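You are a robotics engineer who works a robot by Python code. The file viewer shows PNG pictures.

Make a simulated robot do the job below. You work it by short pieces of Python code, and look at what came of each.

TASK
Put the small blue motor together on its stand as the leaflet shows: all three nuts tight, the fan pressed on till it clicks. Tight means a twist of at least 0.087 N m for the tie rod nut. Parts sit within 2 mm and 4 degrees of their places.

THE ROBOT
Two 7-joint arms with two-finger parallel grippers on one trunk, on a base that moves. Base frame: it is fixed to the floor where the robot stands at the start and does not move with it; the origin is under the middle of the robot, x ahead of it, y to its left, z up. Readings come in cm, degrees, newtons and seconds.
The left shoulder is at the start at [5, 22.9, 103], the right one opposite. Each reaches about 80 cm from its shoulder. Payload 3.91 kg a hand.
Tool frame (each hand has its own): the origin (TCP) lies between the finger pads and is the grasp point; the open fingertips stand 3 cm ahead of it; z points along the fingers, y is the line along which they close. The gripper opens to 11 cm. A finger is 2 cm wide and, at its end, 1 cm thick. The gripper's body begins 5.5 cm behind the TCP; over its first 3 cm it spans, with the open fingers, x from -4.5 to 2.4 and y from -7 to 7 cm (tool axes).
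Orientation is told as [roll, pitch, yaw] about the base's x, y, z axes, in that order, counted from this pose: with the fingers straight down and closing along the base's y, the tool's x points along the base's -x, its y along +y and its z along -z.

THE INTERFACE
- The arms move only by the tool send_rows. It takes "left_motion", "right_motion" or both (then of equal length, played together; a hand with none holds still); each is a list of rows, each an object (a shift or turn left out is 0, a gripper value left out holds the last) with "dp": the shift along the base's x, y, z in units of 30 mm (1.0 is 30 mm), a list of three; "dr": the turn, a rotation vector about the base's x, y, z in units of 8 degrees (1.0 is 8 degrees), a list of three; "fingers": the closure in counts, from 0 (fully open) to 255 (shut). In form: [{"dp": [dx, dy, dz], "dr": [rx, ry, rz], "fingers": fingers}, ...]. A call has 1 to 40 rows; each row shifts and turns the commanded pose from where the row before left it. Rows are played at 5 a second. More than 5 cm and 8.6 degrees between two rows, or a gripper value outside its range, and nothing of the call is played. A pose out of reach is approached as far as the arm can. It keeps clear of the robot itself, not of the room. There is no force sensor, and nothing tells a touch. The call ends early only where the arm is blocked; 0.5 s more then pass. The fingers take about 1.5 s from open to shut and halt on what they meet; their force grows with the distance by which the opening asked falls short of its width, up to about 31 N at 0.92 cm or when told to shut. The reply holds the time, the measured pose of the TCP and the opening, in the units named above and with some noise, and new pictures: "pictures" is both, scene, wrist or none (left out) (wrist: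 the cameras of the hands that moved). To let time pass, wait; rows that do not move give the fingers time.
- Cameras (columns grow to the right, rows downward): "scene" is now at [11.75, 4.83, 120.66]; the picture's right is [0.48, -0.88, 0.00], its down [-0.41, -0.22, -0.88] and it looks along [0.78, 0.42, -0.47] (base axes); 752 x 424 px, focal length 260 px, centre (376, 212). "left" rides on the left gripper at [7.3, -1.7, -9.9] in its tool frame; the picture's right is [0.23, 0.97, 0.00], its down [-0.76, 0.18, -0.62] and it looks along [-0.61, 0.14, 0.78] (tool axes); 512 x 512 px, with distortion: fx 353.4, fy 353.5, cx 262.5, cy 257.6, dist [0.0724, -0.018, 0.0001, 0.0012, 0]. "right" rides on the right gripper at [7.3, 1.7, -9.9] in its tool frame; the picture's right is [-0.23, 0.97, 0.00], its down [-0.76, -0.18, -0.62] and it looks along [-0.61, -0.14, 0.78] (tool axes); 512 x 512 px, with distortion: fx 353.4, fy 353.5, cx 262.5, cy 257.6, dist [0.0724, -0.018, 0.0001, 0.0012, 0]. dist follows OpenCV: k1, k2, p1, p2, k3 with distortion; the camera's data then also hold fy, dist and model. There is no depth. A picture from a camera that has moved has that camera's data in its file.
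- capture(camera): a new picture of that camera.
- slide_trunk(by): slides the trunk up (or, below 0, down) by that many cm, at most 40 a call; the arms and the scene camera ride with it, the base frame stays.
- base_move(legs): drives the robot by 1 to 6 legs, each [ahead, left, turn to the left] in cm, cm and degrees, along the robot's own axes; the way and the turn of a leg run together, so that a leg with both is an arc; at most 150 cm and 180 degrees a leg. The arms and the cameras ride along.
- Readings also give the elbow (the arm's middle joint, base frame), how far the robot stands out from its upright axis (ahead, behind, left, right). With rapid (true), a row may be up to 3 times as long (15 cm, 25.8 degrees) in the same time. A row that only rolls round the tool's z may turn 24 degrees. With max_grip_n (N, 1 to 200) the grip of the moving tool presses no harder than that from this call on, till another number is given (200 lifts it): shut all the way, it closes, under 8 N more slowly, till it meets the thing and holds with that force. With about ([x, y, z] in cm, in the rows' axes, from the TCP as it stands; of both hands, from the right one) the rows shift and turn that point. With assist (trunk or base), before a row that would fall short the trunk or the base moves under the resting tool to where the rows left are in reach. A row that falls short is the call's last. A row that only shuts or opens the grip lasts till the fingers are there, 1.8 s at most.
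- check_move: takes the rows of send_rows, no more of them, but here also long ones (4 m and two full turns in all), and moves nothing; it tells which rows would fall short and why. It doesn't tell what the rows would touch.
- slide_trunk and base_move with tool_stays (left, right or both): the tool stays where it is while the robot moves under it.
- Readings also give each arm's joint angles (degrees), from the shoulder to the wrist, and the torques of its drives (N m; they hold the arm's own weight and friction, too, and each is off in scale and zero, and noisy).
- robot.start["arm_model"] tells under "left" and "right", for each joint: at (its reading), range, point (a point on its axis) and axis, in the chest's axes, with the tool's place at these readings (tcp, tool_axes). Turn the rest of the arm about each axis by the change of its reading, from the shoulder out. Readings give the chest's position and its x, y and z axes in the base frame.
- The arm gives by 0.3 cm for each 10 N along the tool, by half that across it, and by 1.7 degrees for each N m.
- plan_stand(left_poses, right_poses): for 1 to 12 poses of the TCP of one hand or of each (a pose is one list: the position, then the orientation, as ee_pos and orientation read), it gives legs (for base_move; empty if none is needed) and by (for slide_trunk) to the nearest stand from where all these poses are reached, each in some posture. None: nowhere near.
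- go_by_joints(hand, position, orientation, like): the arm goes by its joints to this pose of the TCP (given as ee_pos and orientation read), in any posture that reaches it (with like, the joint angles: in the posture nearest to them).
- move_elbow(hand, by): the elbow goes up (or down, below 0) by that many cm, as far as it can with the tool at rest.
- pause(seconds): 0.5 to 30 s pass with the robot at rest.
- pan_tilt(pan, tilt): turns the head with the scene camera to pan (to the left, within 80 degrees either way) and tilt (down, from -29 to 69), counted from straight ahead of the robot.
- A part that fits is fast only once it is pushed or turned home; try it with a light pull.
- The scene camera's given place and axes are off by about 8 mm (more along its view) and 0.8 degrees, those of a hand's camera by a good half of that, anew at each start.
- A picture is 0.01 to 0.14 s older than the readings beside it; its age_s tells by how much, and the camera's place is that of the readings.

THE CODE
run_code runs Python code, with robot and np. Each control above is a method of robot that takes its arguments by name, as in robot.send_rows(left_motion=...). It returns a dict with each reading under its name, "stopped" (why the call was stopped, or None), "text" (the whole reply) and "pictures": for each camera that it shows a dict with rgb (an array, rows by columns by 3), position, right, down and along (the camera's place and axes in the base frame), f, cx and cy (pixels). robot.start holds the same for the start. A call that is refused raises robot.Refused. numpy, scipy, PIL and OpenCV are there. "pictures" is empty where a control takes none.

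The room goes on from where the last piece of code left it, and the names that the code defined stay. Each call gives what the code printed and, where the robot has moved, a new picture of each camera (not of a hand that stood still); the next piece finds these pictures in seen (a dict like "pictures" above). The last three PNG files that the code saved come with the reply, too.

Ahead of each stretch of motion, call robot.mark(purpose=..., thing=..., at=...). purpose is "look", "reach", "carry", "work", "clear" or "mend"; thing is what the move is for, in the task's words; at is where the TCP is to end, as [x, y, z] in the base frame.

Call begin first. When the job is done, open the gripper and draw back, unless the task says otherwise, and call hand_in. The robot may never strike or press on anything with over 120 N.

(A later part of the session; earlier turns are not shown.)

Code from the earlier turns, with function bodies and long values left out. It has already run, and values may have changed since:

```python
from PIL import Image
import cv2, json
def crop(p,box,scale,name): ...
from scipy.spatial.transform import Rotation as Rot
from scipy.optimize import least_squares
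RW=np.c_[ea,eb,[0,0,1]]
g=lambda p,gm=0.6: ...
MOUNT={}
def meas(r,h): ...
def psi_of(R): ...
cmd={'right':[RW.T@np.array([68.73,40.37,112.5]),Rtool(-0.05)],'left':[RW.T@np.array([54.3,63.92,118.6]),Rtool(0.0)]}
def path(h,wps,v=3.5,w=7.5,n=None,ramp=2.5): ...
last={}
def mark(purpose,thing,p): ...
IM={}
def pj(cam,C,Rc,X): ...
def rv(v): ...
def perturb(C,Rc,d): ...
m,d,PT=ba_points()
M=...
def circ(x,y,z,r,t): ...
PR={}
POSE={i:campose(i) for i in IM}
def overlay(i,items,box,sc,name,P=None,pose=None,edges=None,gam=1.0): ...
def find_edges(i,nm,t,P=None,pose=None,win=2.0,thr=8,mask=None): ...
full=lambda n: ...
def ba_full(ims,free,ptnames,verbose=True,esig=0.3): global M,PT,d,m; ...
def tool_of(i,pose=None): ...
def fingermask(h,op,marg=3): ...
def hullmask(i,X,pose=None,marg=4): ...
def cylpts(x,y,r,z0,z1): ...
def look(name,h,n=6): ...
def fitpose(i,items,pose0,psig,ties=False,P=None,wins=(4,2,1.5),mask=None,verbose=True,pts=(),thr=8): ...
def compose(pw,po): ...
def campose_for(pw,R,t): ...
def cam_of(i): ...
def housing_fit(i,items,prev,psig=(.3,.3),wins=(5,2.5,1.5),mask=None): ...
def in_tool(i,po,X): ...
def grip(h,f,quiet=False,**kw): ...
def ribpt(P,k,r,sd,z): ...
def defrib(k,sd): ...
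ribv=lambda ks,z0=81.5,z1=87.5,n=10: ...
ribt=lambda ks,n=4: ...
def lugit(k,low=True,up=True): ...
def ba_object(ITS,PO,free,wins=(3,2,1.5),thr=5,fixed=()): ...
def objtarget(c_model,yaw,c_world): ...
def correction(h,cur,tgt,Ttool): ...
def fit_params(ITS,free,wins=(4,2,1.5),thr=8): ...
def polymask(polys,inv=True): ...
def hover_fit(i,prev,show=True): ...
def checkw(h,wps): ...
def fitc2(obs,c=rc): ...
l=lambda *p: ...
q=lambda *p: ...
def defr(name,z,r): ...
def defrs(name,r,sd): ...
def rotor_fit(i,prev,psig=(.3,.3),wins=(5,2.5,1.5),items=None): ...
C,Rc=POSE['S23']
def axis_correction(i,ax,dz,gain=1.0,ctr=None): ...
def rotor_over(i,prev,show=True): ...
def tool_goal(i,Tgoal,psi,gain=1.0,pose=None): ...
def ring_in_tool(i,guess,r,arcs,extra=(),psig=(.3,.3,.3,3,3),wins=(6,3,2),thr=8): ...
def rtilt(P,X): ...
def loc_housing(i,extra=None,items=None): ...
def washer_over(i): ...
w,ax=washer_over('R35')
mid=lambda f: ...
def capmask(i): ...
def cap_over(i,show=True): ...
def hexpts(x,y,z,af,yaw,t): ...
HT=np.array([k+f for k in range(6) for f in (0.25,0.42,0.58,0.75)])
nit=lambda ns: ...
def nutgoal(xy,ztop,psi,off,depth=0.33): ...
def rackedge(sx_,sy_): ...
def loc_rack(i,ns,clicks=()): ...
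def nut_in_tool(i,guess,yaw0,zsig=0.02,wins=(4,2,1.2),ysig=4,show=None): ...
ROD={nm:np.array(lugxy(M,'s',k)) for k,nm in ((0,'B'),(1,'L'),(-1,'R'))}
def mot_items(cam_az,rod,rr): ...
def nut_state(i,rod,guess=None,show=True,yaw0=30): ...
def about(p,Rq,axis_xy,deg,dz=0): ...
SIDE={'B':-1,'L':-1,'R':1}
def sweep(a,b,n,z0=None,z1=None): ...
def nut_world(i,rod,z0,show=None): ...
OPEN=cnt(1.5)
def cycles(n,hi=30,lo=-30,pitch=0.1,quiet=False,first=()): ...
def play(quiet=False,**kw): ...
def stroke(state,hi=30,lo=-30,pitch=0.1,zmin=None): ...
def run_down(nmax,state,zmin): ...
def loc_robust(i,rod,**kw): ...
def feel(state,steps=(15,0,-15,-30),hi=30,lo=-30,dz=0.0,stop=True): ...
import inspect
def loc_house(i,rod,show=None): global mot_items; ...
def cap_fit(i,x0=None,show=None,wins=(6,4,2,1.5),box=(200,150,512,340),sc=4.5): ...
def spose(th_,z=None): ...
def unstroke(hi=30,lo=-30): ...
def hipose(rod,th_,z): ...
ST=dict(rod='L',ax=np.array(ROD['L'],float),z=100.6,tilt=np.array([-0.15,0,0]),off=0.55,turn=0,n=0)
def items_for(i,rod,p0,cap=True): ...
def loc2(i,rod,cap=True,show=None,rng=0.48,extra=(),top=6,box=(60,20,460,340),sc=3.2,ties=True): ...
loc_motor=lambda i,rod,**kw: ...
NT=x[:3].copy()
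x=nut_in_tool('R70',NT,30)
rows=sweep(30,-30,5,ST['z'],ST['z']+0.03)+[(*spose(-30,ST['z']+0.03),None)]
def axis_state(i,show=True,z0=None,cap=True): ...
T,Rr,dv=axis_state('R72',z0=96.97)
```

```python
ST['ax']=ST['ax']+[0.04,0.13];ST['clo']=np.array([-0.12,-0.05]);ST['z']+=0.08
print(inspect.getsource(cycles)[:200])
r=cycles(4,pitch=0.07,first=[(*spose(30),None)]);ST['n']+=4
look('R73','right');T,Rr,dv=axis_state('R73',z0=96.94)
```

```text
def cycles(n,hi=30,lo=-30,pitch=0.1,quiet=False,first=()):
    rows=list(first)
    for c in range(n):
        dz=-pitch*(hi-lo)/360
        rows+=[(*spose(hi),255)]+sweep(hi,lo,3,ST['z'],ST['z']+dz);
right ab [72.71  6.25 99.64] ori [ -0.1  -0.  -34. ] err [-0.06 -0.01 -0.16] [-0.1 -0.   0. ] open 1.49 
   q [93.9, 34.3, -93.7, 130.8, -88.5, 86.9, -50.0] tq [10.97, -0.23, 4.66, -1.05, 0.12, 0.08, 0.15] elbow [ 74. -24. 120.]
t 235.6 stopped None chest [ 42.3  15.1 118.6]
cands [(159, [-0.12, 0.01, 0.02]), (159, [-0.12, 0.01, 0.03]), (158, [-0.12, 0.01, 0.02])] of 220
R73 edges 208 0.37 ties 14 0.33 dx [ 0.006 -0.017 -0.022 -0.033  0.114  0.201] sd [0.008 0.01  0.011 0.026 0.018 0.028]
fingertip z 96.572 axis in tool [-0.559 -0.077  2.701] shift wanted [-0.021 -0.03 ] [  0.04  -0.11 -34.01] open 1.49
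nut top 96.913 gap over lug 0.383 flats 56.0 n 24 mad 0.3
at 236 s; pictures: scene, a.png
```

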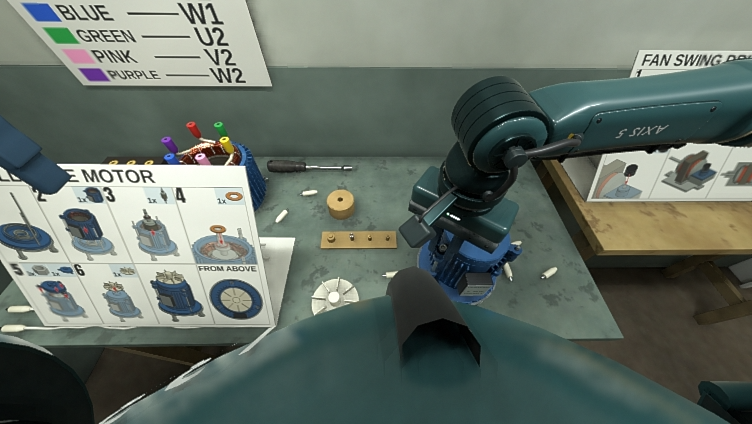

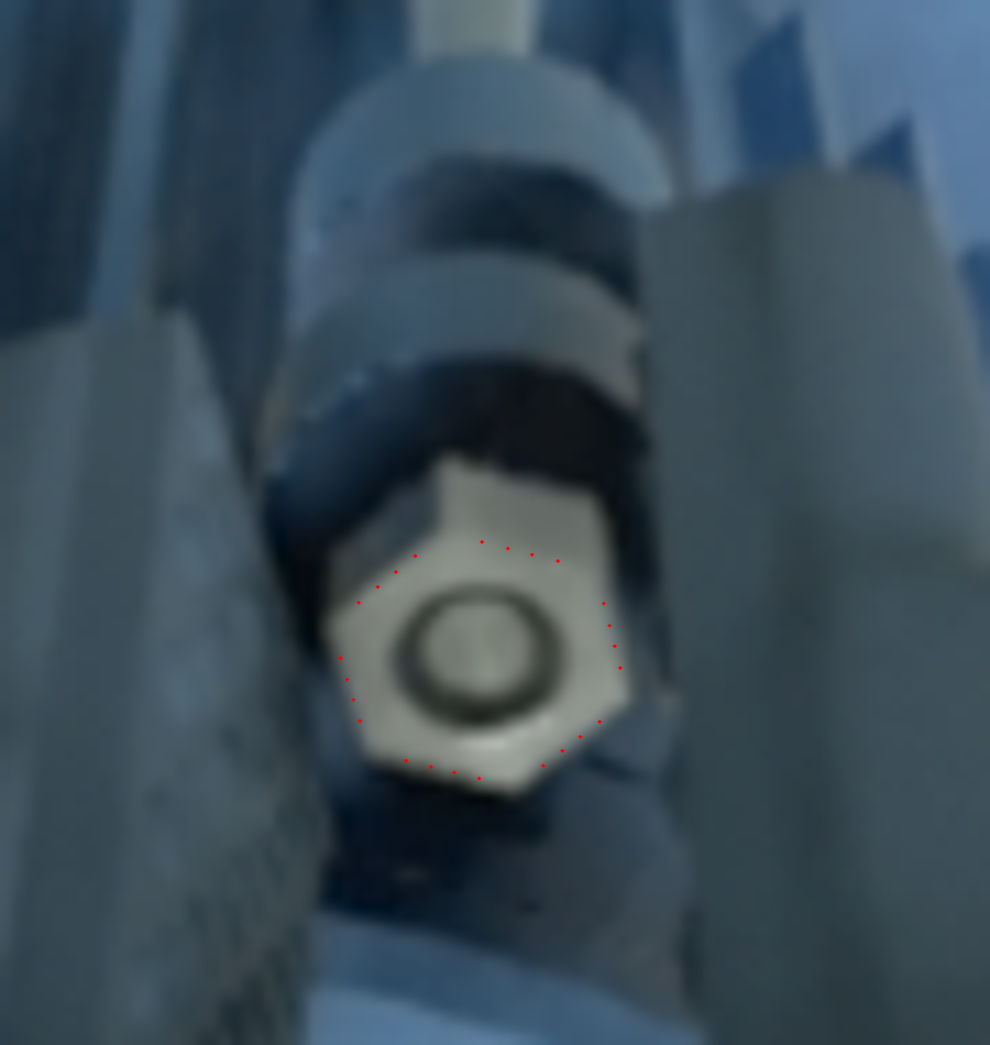

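```python
ST['z']-=0.03
r=cycles(8,pitch=0.1,quiet=True);ST['n']+=8;p,R=meas(r,'right');print((p-cmd['right'][0]).round(2),r['stopped'])
if not r['stopped'] and np.linalg.norm((p-cmd['right'][0])[:2])<0.3:
    r=cycles(8,pitch=0.1);ST['n']+=8
look('R74','right');T,Rr,dv=axis_state('R74',z0=96.65)
```

```text
[-0.15  0.01 -0.15] None
right ab [72.59  6.28 99.49] ori [ -0.1   0.2 -34. ] err [-0.18  0.02 -0.02] [0.  0.1 0. ] open 1.53 
   q [94.4, 34.3, -94.4, 130.8, -88.2, 86.1, -50.0] tq [8.43, -0.47, 2.53, -2.07, -0.69, 0.27, -0.05] elbow [ 74. -24. 120.]
t 275.6 stopped None chest [ 42.2  15.1 118.4]
cands [(149, [-0.16, 0.03, 0.01]), (149, [-0.17, 0.05, 0.01]), (148, [-0.16, 0.04, 0.01])] of 211
R74 edges 190 0.36 ties 13 0.4 dx [ 0.003 -0.008 -0.025 -0.09   0.015  0.136] sd [0.007 0.01  0.012 0.029 0.018 0.027]
fingertip z 96.28 axis in tool [-0.715 -0.054  2.698] shift wanted [ 0.12  -0.098] [  0.02   0.15 -33.97] open 1.53
nut top 96.591 gap over lug 0.061 flats 58.1 n 24 mad 0.33
at 276 s; pictures: scene, a.png
```

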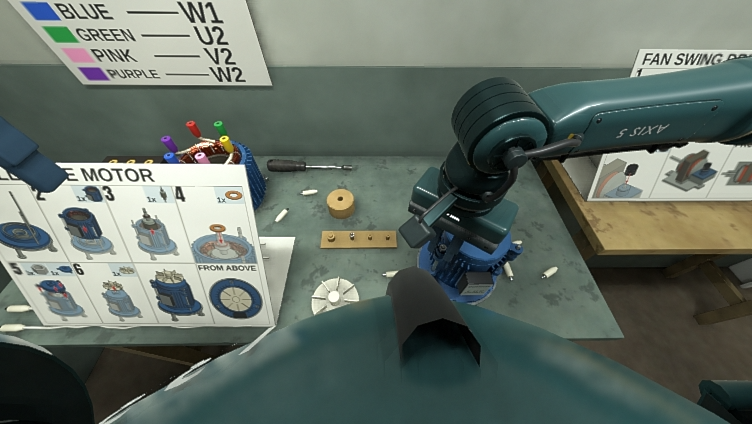

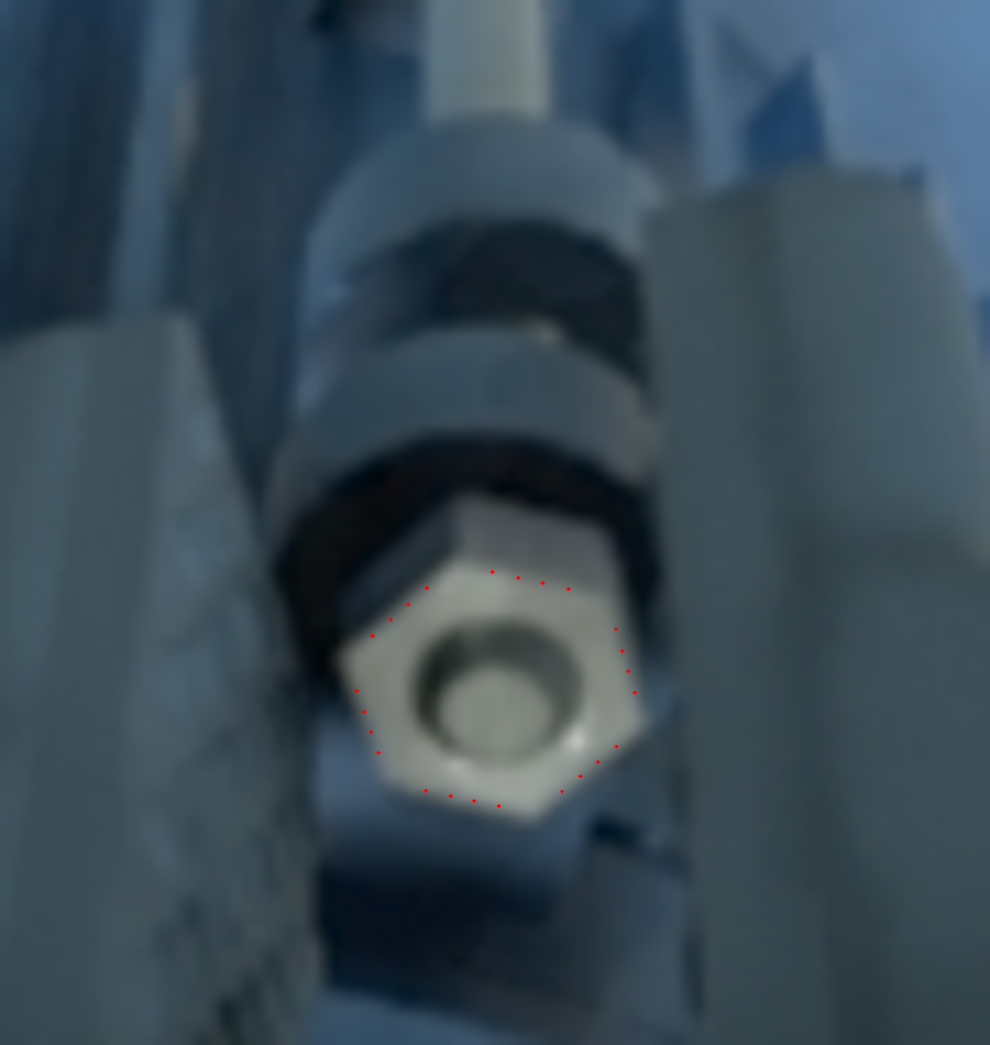

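```python
AM=robot.start['arm_model']['right'];print({k:(v if k!='joints' else v[0]) for k,v in AM.items()} if isinstance(AM,dict) else AM)
print([k for k in last['r'].keys()])
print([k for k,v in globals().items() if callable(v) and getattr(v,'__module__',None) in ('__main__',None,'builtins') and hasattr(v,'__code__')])
```

```text
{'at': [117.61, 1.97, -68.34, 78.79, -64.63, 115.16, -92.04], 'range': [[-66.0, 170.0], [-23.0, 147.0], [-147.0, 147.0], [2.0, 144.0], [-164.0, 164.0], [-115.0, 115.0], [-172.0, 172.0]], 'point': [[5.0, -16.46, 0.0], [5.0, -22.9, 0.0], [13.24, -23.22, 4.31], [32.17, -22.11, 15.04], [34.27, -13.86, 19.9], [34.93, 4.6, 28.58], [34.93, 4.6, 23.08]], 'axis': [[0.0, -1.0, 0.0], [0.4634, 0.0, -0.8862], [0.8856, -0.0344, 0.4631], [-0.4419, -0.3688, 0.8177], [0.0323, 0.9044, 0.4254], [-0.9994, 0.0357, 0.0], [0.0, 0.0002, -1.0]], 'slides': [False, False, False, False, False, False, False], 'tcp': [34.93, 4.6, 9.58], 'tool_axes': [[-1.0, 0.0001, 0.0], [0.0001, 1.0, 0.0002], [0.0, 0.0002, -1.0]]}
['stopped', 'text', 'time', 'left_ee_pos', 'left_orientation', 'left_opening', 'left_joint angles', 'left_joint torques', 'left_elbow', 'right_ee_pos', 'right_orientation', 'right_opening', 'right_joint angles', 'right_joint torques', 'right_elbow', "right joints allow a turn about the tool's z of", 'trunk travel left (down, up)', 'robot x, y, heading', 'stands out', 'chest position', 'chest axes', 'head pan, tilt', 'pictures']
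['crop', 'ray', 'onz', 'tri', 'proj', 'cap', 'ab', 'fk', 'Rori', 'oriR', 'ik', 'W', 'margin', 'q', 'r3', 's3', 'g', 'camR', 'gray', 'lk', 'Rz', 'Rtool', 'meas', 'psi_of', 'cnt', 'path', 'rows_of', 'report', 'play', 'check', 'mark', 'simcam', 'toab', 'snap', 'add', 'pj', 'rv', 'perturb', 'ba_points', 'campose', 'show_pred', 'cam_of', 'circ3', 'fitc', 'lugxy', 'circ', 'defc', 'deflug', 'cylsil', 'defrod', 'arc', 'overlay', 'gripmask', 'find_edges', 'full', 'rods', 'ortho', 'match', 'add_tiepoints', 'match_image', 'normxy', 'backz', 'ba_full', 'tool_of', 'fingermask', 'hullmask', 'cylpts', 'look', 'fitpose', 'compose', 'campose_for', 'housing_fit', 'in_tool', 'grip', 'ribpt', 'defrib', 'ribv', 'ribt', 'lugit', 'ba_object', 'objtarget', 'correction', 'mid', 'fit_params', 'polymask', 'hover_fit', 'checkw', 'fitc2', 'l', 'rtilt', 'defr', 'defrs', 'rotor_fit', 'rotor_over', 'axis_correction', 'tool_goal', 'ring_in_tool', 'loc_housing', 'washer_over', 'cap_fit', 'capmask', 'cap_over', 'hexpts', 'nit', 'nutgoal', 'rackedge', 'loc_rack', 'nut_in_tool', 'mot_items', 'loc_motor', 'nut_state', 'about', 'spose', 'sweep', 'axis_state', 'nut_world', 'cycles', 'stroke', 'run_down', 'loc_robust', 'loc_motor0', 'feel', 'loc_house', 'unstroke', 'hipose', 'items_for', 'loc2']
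at 276 s; pictures: none, as the robot has not moved
```

```python
def jac(r,tipz=2.7):
    q=np.array(r['right_joint angles'])-AM['at'];Rr=np.eye(3);t=np.zeros(3);pts=[];axs=[]
    for k in range(7):
        p=Rr@np.array(AM['point'][k])+t;a=Rr@np.array(AM['axis'][k]);pts.append(p);axs.append(a)
        Q=rv(a*q[k]);Rr=Q@Rr;t=Q@(t-p)+p
    tcp=Rr@np.array(AM['tcp'])+t;z=Rr@np.array(AM['tool_axes'][2]);tip=tcp+z*tipz
    CA=RW.T@np.array(r['chest axes']).T
    return np.array([CA@np.cross(a,tip-p)/100 for a,p in zip(axs,pts)]),np.array([CA@a for a in axs])
def force(r,tq0):
    Jv,Jw=jac(r);dt=np.array(r['right_joint torques'])-tq0;w=1/np.array([.6,.6,.5,.4,.15,.15,.06])
    F=np.linalg.lstsq((-Jv*w[:,None])[:6],(dt*w)[:6],rcond=None)[0];return F,dt+Jv@F
print(force(last['r'],np.array([10.8,-0.4,5.1,-0.95,0.12,0.12,0.08])))
def nut_rel(i,rod,z0,show=None):
    """nut top against the rod tip seen in the same picture"""
    import io,contextlib
    with contextlib.redirect_stdout(io.StringIO()): x=nut_world(i,rod,z0)
    C,Rc=POSE[i];mk=fingermask('right',IM[i]['open'],marg=0);x=np.r_[x,0.2,1.0];x0=x.copy()
    PR['_w2']=lambda P,t,C:hexpts(P['x'],P['y'],P['z'],P['a'],P['w'],t);PR['_t']=lambda P,t,C:circ(P['x'],P['y'],M['rodz'],P['r'],np.radians(t))
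    for win in (1.2,1.0):
        P=dict(zip('xyzwra',x));es=[e for e in (find_edges(i,nm,t,P=P,win=win,thr=6,mask=mk) for nm,t in (('_w2',HT),('_t',full(20)))) if len(e['t'])]
        def f(x):
            P=dict(zip('xyzwra',x));return np.r_[np.concatenate([((pj('right',C,Rc,PR[e['nm']](P,e['t'],None))-e['uv'])*e['n']).sum(1) for e in es])/0.3,(x-x0)/[.1,.1,.3,10,.03,.03]]
        q=least_squares(f,x,loss='cauchy',f_scale=1.5);x=q.x
    print(i,'world z',round(x0[2],3),'rel',x.round(3),'dxy',(x[:2]-ROD[rod]).round(3),[len(e['t']) for e in es])
    if show: overlay(i,[('_w2',HT),('_t',full(20))],(235,195,295,250),17,show,P=dict(zip('xyzwra',x)),gam=0.7,edges=es)
    return x
for i,rod,z in [('R72','L',97),('R73','L',96.92),('R74','L',96.6),('R56','B',96.75),('R57','B',96.7),('R58','B',96.7),('R63','B',96.5),('R64','B',96.55)]:
    nut_rel(i,rod,z,show={'R74':'a.png','R64':'b.png'}.get(i))
look('S74','scene');crop(g(IM['S74'],0.7),(400,200,500,300),10,'c.png')
```

```text
(array([-3.694,  0.083, 11.937]), array([-0.158, -0.479,  0.117, -0.072, -0.004,  0.044, -0.13 ]))
R72 world z 97.006 rel [73.037  5.916 96.997 55.487  0.223  1.014] dxy [-0.039  0.   ] [19, 20]
R73 world z 96.907 rel [73.065  5.898 96.872 55.139  0.2    1.027] dxy [-0.012 -0.018] [24, 20]
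R74 world z 96.589 rel [73.052  5.912 96.584 57.199  0.217  1.022] dxy [-0.025 -0.004] [24, 20]
R56 world z 96.809 rel [82.292  0.279 96.82   0.89   0.205  0.948] dxy [ 0.013 -0.004] [24, 20]
R57 world z 96.702 rel [82.296  0.279 96.725  0.864  0.206  0.948] dxy [ 0.018 -0.004] [24, 20]
R58 world z 96.704 rel [82.286  0.265 96.74   1.928  0.202  0.978] dxy [ 0.008 -0.018] [24, 20]
R63 world z 96.527 rel [82.265  0.233 96.514  7.551  0.183  0.986] dxy [-0.013 -0.05 ] [24, 19]
R64 world z 96.551 rel [82.25   0.253 96.5   59.419  0.212  0.975] dxy [-0.028 -0.03 ] [24, 20]
at 276 s; pictures: a.png, b.png, c.png
```

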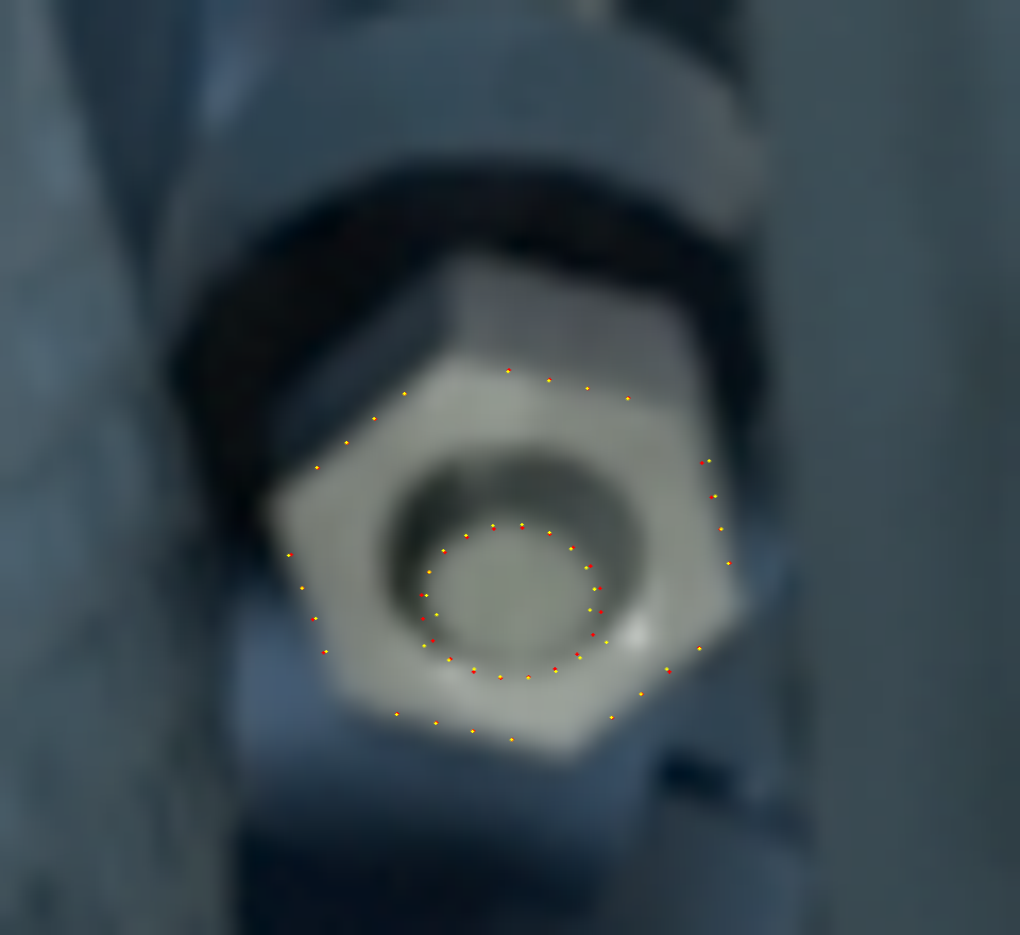

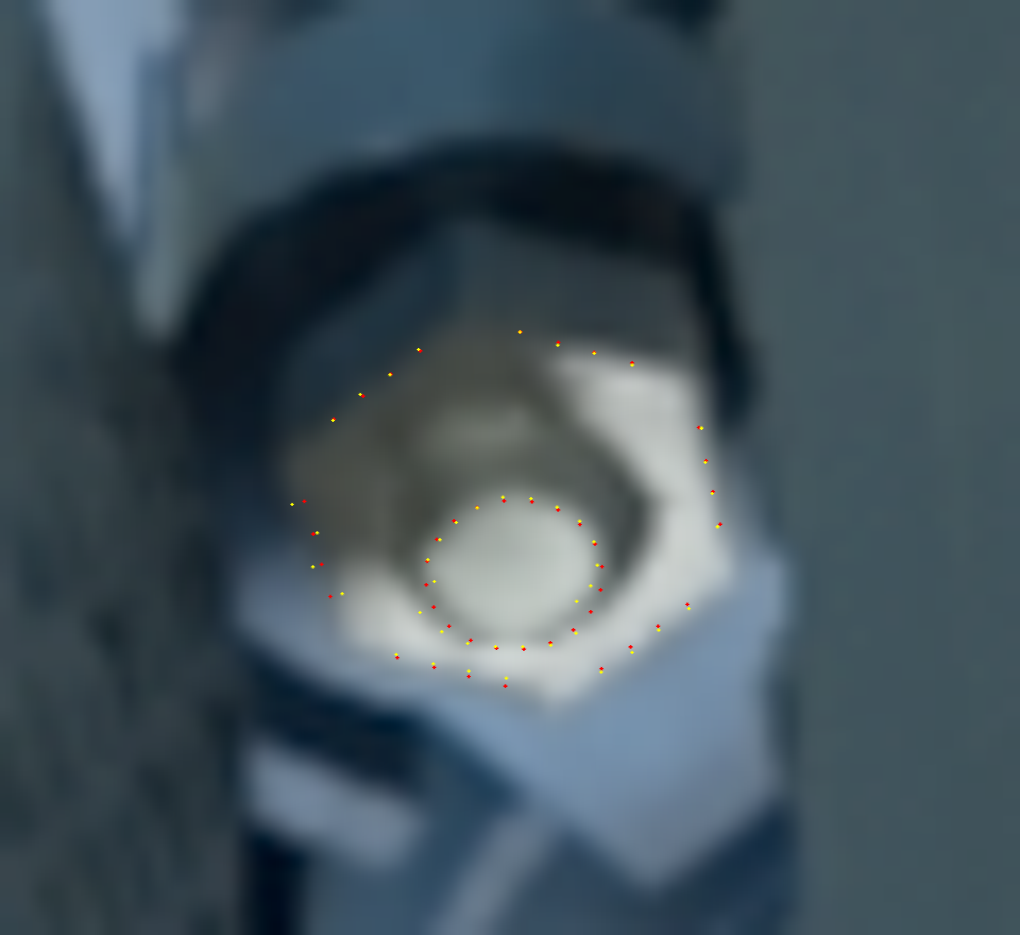

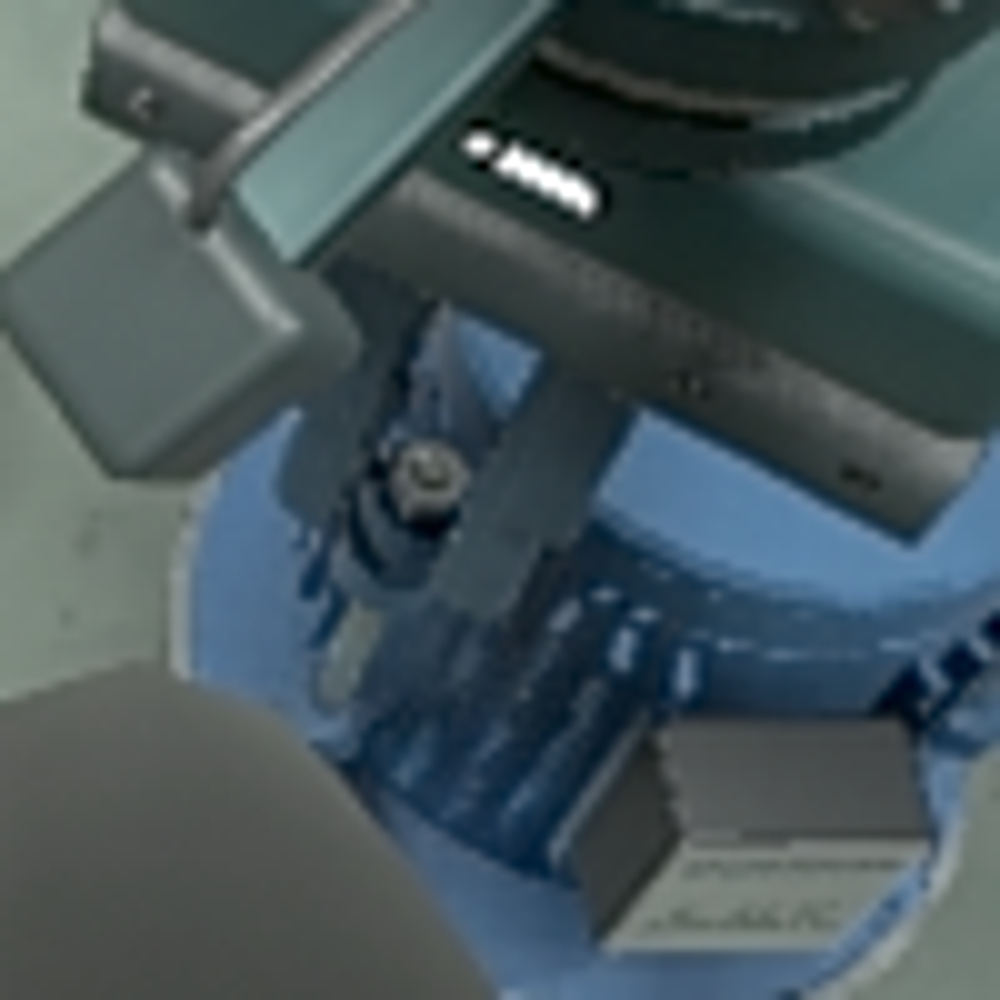

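```python
for i in ['R73','R74']:
    T,Rr=loc2(i,'L',cap=False);print(T.round(3),psi_of(Rr).round(2),'cmd',IM[i]['cmd'][0].round(3))
    cap_fit(i,wins=(3,2,1.5),show='a.png' if i=='R74' else None,box=(110,160,350,360),sc=5)
for i in ['R59','R60','R62','R63','R64']: T,Rr=tool_of(i);print(i,(T+Rr@[0,0,3]).round(3),IM[i]['cmd'][0].round(3))
T,Rr=tool_of('R74')
for sx in(-1,1):
  for y in (-1.75,-.75,.75,1.75):
    P_=T+Rr@[sx,y-0.04,3];print(sx,y,P_.round(2),'r',np.hypot(P_[0]-M['cx'],P_[1]-M['cy']).round(2))
r=robot.capture(camera='right');print(r.keys())
```

```text
cands [(131, [-0.08, 0.06, 0.03]), (131, [-0.08, 0.06, 0.04]), (128, [-0.08, 0.06, 0.03])] of 165
R73 edges 154 0.25 ties 14 0.25 dx [-0.016  0.033  0.02   0.095  0.059  0.017] sd [0.008 0.016 0.014 0.038 0.017 0.028]
[72.693  6.29  99.565] [ -0.08   0.05 -33.9 ] cmd [72.772  6.258 99.803]
R73 cap [0.038 0.063 0.029 0.089 0.167 0.324] n 78 mad 0.16 lug lifts {'B': 0.011, 'L': 0.046, 'R': 0.028}
cands [(122, [-0.12, 0.05, 0.06]), (121, [-0.12, 0.05, 0.06]), (120, [-0.12, 0.05, 0.06])] of 160
R74 edges 144 0.27 ties 14 0.22 dx [-0.008  0.016  0.006  0.054 -0.02   0.   ] sd [0.008 0.014 0.012 0.032 0.017 0.026]
[72.559  6.348 99.309] [ -0.05   0.32 -33.89] cmd [72.772  6.258 99.507]
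R74 cap [ 0.034 -0.06  -0.006 -0.504  0.433  0.331] n 60 mad 0.22 lug lifts {'B': -0.056, 'L': -0.036, 'R': 0.064}
R59 [82.792 -0.047 96.315] [82.693 -0.053 99.47 ]
R60 [82.776 -0.053 96.306] [82.683 -0.023 99.39 ]
R62 [83.17  -0.269 96.274] [82.683 -0.023 99.39 ]
R63 [82.723 -0.182 96.292] [82.683 -0.023 99.39 ]
R64 [82.789 -0.111 96.321] [82.683  0.067 99.44 ]
-1 -1.75 [72.38  4.31 96.31] r 5.46
-1 -0.75 [72.93  5.14 96.3 ] r 5.82
-1 0.75 [73.77  6.39 96.3 ] r 6.61
-1 1.75 [74.33  7.22 96.3 ] r 7.26
1 -1.75 [70.72  5.43 96.32] r 7.4
1 -0.75 [71.27  6.26 96.32] r 7.67
1 0.75 [72.11  7.5  96.31] r 8.28
1 1.75 [72.67  8.33 96.31] r 8.81
dict_keys(['stopped', 'text', 'taken', 'pictures'])
at 276 s; pictures: a.png
```

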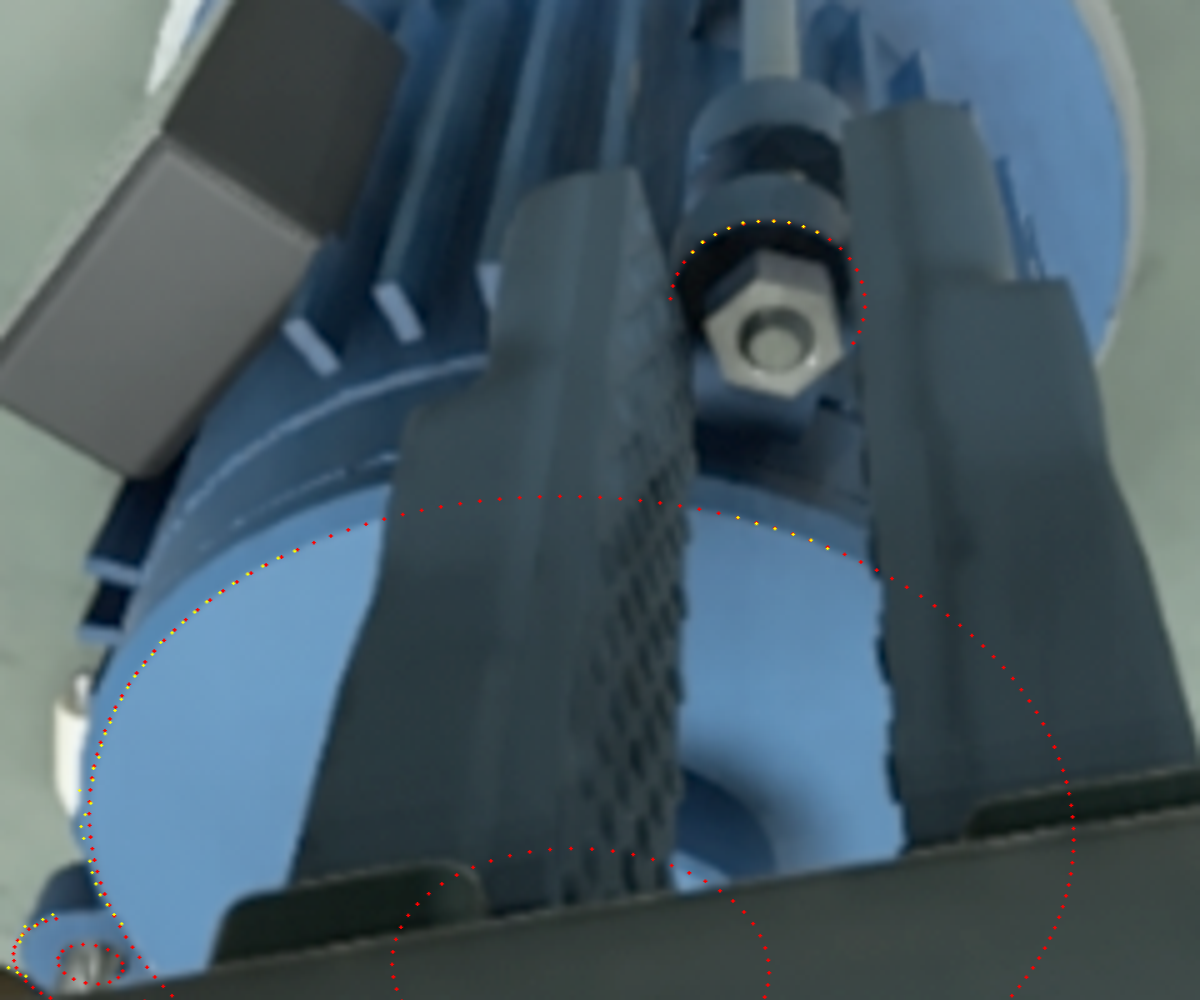

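```python
print([(i,IM[i]['open']) for i in IM if i[0]=='R'])
C,Rc=perturb(*MOUNT['right'],m['right']);print(C,m['right'])
def fing_over(i,box,sc,name):
    op=IM[i]['open'];im=np.array(Image.fromarray(g(IM[i],0.6)).crop(box).resize((int((box[2]-box[0])*sc),int((box[3]-box[1])*sc)),Image.BICUBIC))
    for sg in(1,-1):
        for (x,y,z,c) in [(1,0,3,(255,0,0)),(-1,0,3,(0,255,0)),(1,1,3,(255,0,0)),(1,0,3.3,(255,255,0)),(-1,0,3.3,(0,255,255)),(1,0,2,(255,0,255)),(1,0,0,(255,0,255)),(-1,0,2,(255,0,255)),(-1,0,0,(255,0,255))]:
            u,v=pj('right',C,Rc,np.array([[x,sg*(op/2+y)-0.04,z]]))[0];cv2.circle(im,(int((u-box[0])*sc),int((v-box[1])*sc)),3,c,-1)
    Image.fromarray(im).save(name)
fing_over('R65',(190,160,350,290),8,'a.png')
w=[i for i in IM if i[0]=='R' and IM[i]['open']>10][0];fing_over(w,(60,120,480,320),3.5,'b.png')
```

```text
Traceback (most recent call last):
  File "code122", line 1, in <module>
    print([(i,IM[i]['open']) for i in IM if i[0]=='R'])
              ~~~~~^^^^^^^^
KeyError: 'open'
at 276 s; pictures: none, as the robot has not moved
```

```python
print([(i,IM[i].get('open')) for i in IM if i[0]=='R'])
C,Rc=perturb(*MOUNT['right'],m['right']);print(C,m['right'])
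def fing_over(i,box,sc,name):
    op=IM[i]['open'];im=np.array(Image.fromarray(g(IM[i],0.6)).crop(box).resize((int((box[2]-box[0])*sc),int((box[3]-box[1])*sc)),Image.BICUBIC))
    for sg in(1,-1):
        for (x,y,z,c) in [(1,0,3,(255,0,0)),(-1,0,3,(0,255,0)),(1,1,3,(255,0,0)),(1,0,3.3,(255,255,0)),(-1,0,3.3,(0,255,255)),(1,0,2,(255,0,255)),(1,0,0,(255,0,255)),(-1,0,2,(255,0,255)),(-1,0,0,(255,0,255))]:
            u,v=pj('right',C,Rc,np.array([[x,sg*(op/2+y)-0.04,z]]))[0];cv2.circle(im,(int((u-box[0])*sc),int((v-box[1])*sc)),3,c,-1)
    Image.fromarray(im).save(name)
fing_over('R65',(190,160,350,290),8,'a.png')
w=[i for i in IM if i[0]=='R' and IM[i].get('open',0)>10][0];fing_over(w,(60,120,480,320),3.5,'b.png')
```

```text
[('R3', None), ('R4', None), ('R5', 10.99), ('R6', 10.99), ('R7', 5.74), ('R8', 5.41), ('R9', 5.41), ('R10', 3.11), ('R11', 3.09), ('R12', 3.09), ('R13', 3.09), ('R14', 3.09), ('R15', 3.09), ('R16', 3.09), ('R17', 3.09), ('R18', 3.09), ('R19', 3.09), ('R20', 6.97), ('R21', 5.01), ('R22', 3.16), ('R23', 1.17), ('R24', 1.17), ('R25', 1.17), ('R26', 1.17), ('R27', 1.17), ('R28', 4.21), ('R29', 4.21), ('R30', 3.57), ('R31', 2.56), ('R32', 2.56), ('R33', 2.56), ('R34', 2.55), ('R35', 2.55), ('R36', 5.6), ('R37', 5.6), ('R38', 5.09), ('R39', 3.79), ('R40', 3.75), ('R41', 3.75), ('R42', 3.75), ('R43', 3.75), ('R44', 3.75), ('R45', 4.96), ('R46', 2.38), ('R47', 1.87), ('R48', 0.94), ('R49', 0.94), ('R50', 0.95), ('R51', 0.94), ('R52', 0.94), ('R53', 1.52), ('R54', 1.52), ('R55', 1.52), ('R56', 1.52), ('R57', 1.52), ('R58', 1.52), ('R59', 0.92), ('R60', 0.92), ('R61', 0.91), ('R62', 0.91), ('R63', 1.5), ('R64', 1.5), ('R65', 2.11), ('R66', 1.71), ('R67', 0.93), ('R68', 0.93), ('R69', 0.93), ('R70', 0.93), ('R71', 0.92), ('R72', 1.49), ('R73', 1.49), ('R74',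 1.53)]
[ 7.137  1.631 -9.539] [-0.024 -0.085  0.433  0.537 -0.     0.438]
at 276 s; pictures: a.png, b.png
```

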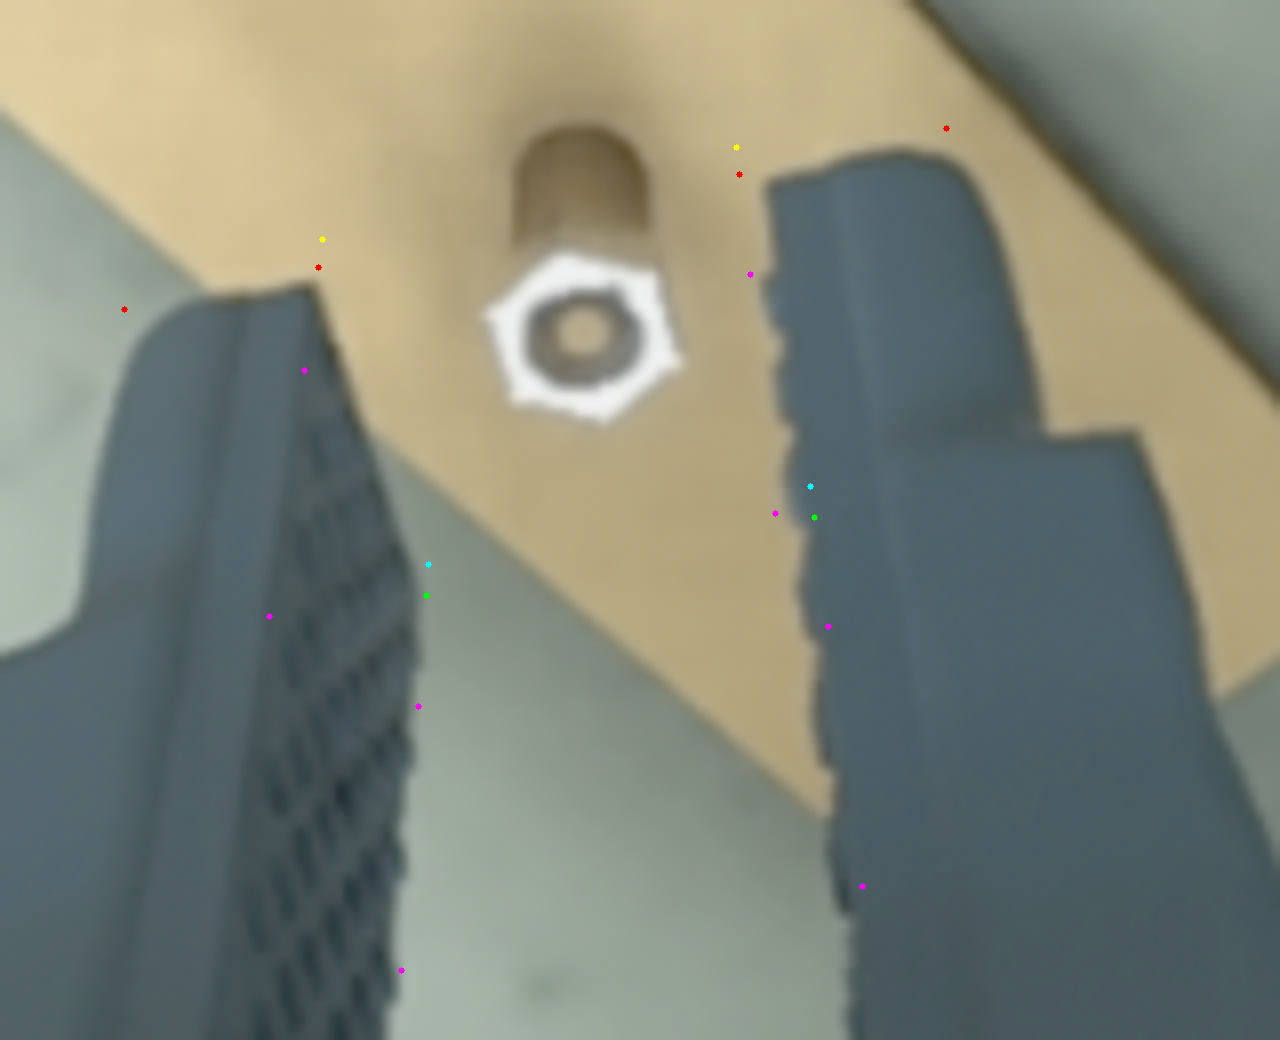

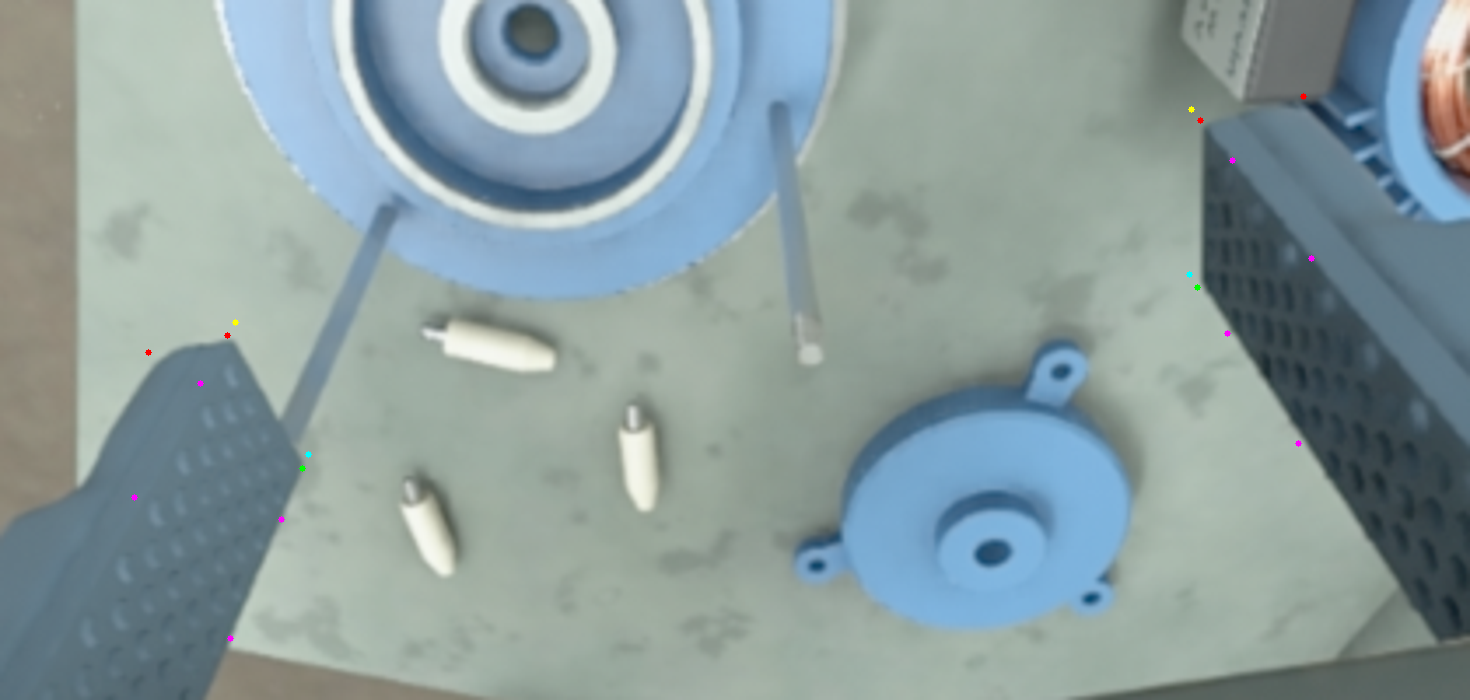

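```python
def tipfit(obs,sg):
    f=lambda x:np.concatenate([pj('right',C,Rc,np.array([[x[0],sg*op/2+x[1],x[2]]]))[0]-uv for op,uv in obs])
    q=least_squares(f,[1,0,3]);print(q.x.round(3),q.fun.round(2))
tipfit([(2.11,(229.5,195.5)),(10.99,(126.3,217.4))],-1)
tipfit([(2.11,(285.75,183.0)),(10.99,(404.0,156.3))],1)
tipfit([(2.11,(242.25,233.1)),(10.99,(146.3,252.6))],-1)
f=lambda x:np.concatenate([pj('right',C,Rc,np.array([[x[0],sg*(op/2+x[3])+x[1],x[2]]]))[0]-uv for op,sg,uv in [(2.11,-1,(229.5,195.5)),(10.99,-1,(126.3,217.4)),(2.11,1,(285.75,183.0)),(10.99,1,(404.0,156.3))]])
q=least_squares(f,[1,0,3,0]);print(q.x.round(3),q.fun.round(2))
```

```text
[ 0.85  -0.109  3.146] [-0.02 -0.09  0.02  0.09]
[0.814 0.066 3.216] [ 0.01  0.04 -0.01 -0.04]
[-1.019 -0.097  3.142] [ 0.02  0.12 -0.02 -0.12]
[ 0.829 -0.032  3.186  0.093] [-0.18 -0.05  0.19  0.06 -0.14  0.07  0.12 -0.08]
at 276 s; pictures: none, as the robot has not moved
```

```python
ST['z']+=0.25;print(ST)
r=play(right=[(*spose(30),None),(*spose(30),None)])
look('R75','right');T,Rr,dv=axis_state('R75',z0=96.6);nut_rel('R75','L',96.6);cap_fit('R75',wins=(3,2,1.5))
```

```text
{'rod': 'L', 'ax': array([73.22,  5.92]), 'z': 99.75666666666666, 'tilt': array([0. , 0.1, 0. ]), 'off': 0.56, 'turn': 1200, 'n': 21, 'clo': array([-0.12, -0.05])}
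right ab [72.65  6.21 99.49] ori [ -0.1   0.2 -34. ] err [-0.13 -0.05 -0.27] [0.  0.1 0. ] open 1.51 
   q [94.4, 34.5, -94.4, 130.9, -88.2, 86.1, -50.1] tq [10.94, -0.74, 4.7, -1.06, -0.09, 0.21, 0.08] elbow [ 74. -24. 120.]
t 276.1 stopped None chest [ 42.3  15.1 118.4]
cands [(153, [-0.18, -0.02, 0.01]), (151, [-0.17, -0.03, 0.0]), (151, [-0.17, -0.03, 0.0])] of 215
R75 edges 194 0.35 ties 12 0.28 dx [ 0.005 -0.009 -0.021 -0.067  0.033  0.004] sd [0.007 0.009 0.012 0.028 0.017 0.024]
fingertip z 96.267 axis in tool [-0.62  -0.025  2.698] shift wanted [ 0.058 -0.021] [  0.04   0.15 -34.  ] open 1.51
nut top 96.591 gap over lug 0.061 flats 56.7 n 24 mad 0.19
R75 world z 96.591 rel [73.054  5.91  96.58  -3.599  0.22   1.017] dxy [-0.023 -0.006] [23, 20]
R75 cap [-0.004  0.02   0.026  0.018  0.062  0.32 ] n 66 mad 0.18 lug lifts {'B': 0.02, 'L': 0.031, 'R': 0.027}
at 276 s; pictures: scene, a.png
```

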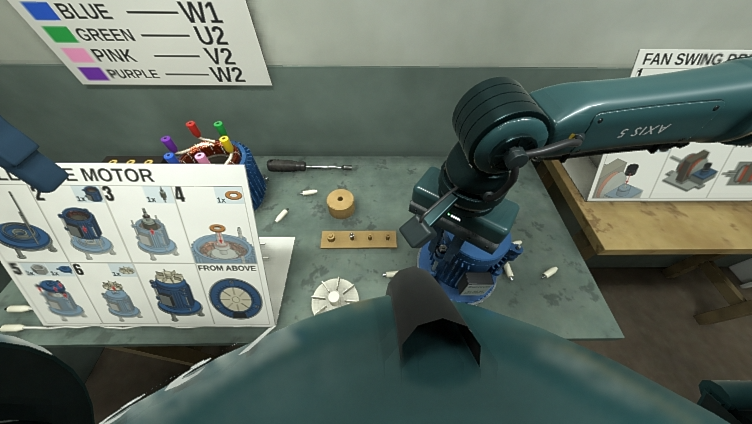

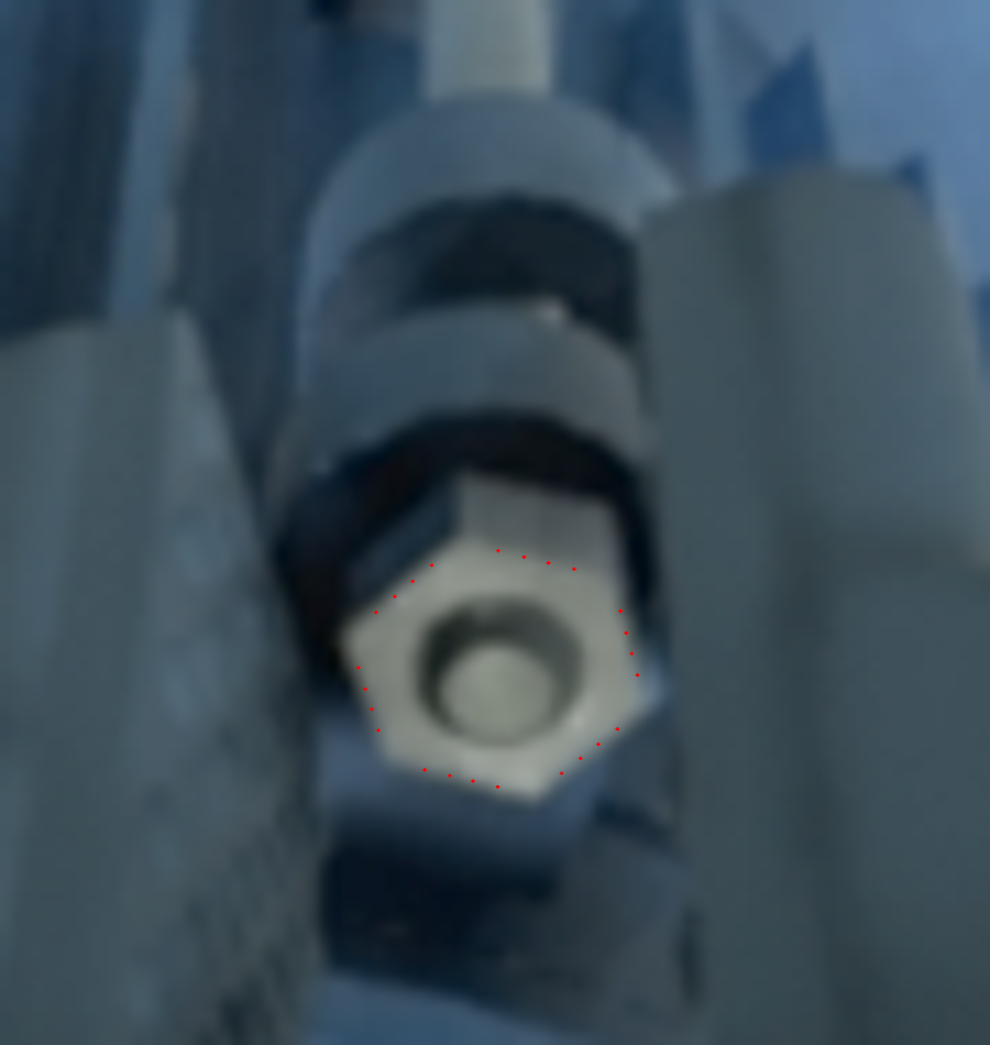

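```python
ST['z']+=0.2;ST['ax']=ST['ax']+[0.02,0]
def feel(state,steps=(10,-10,-30),hi=30,lo=-30,dz=0.0):
    ST['z']+=dz
    rows={'hi':[(*spose(hi),None)],'lo':sweep(lo,hi,3)+[(*spose(hi),None)],'held':[(cmd['right'][0],cmd['right'][1],OPEN)]+sweep(ST.get('th',lo),hi,3)+[(*spose(hi),None)]}[state]
    rows+=[(*spose(hi),255)];a=hi;ST['n']+=1
    for b in steps:
        r=play(right=rows+sweep(a,b,max(1,int(np.ceil((a-b)/11)))),rapid=True,quiet=True);rows=[];a=b;ST['th']=b;p,R=meas(r,'right')
        print(ST['n'],' th',b,'open',r['right_opening'],'tq',r['right_joint torques'],'err',(p-cmd['right'][0]).round(2),'psi err',round(Rot.from_matrix(R@cmd['right'][1].T).as_rotvec(degrees=True)[2],2))
        if r['right_opening']>0.975 or r['right_joint torques'][6]>0.24 or r['stopped']: return True
    return False
done=feel('hi',steps=(-30,))
if not done: done=feel('held',steps=(0,-30))
if not done: done=feel('held')
look('R76','right');T,Rr,dv=axis_state('R76');cap_fit('R76',wins=(3,2,1.5))
```

```text
22  th -30 open 0.89 tq [11.6, -0.39, 6.16, -1.63, -0.27, 0.28, 0.02] err [-0.1  -0.07 -0.43] psi err 0.0
23  th 0 open 0.89 tq [11.38, 0.49, 5.67, -0.99, -0.38, 0.18, 0.08] err [-0.12 -0.02 -0.28] psi err 0.0
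23  th -30 open 0.89 tq [10.47, -0.14, 5.51, -0.7, -0.23, 0.19, 0.04] err [-0.11 -0.01 -0.39] psi err -0.3
24  th 10 open 0.89 tq [11.23, 0.09, 5.19, -0.98, -0.25, 0.27, 0.04] err [-0.23 -0.04 -0.35] psi err -0.0
24  th -10 open 0.89 tq [10.88, 0.55, 5.61, -0.74, -0.26, 0.25, 0.11] err [-0.06  0.01 -0.34] psi err -0.1
24  th -30 open 0.89 tq [11.01, -0.5, 5.3, -0.63, 0.04, 0.19, 0.02] err [-0.16  0.18 -0.27] psi err -0.3
cands [(209, [0.18, 0.14, -0.12]), (207, [0.18, 0.14, -0.12]), (185, [0.2, 0.22, -0.18])] of 278
R76 edges 237 0.27 ties 5 0.35 dx [-0.003  0.019  0.008 -0.024  0.024  0.043] sd [0.009 0.011 0.011 0.031 0.024 0.037]
fingertip z 96.466 axis in tool [-0.623 -0.027  2.7  ] shift wanted [ 0.009 -0.064] [  0.02   0.01 -94.42] open 0.89
R76 cap [-0.006  0.036  0.032  0.378  0.387  0.43 ] n 67 mad 0.23 lug lifts {'B': -0.01, 'L': 0.09, 'R': 0.011}
at 286 s; pictures: scene, right, a.png
```

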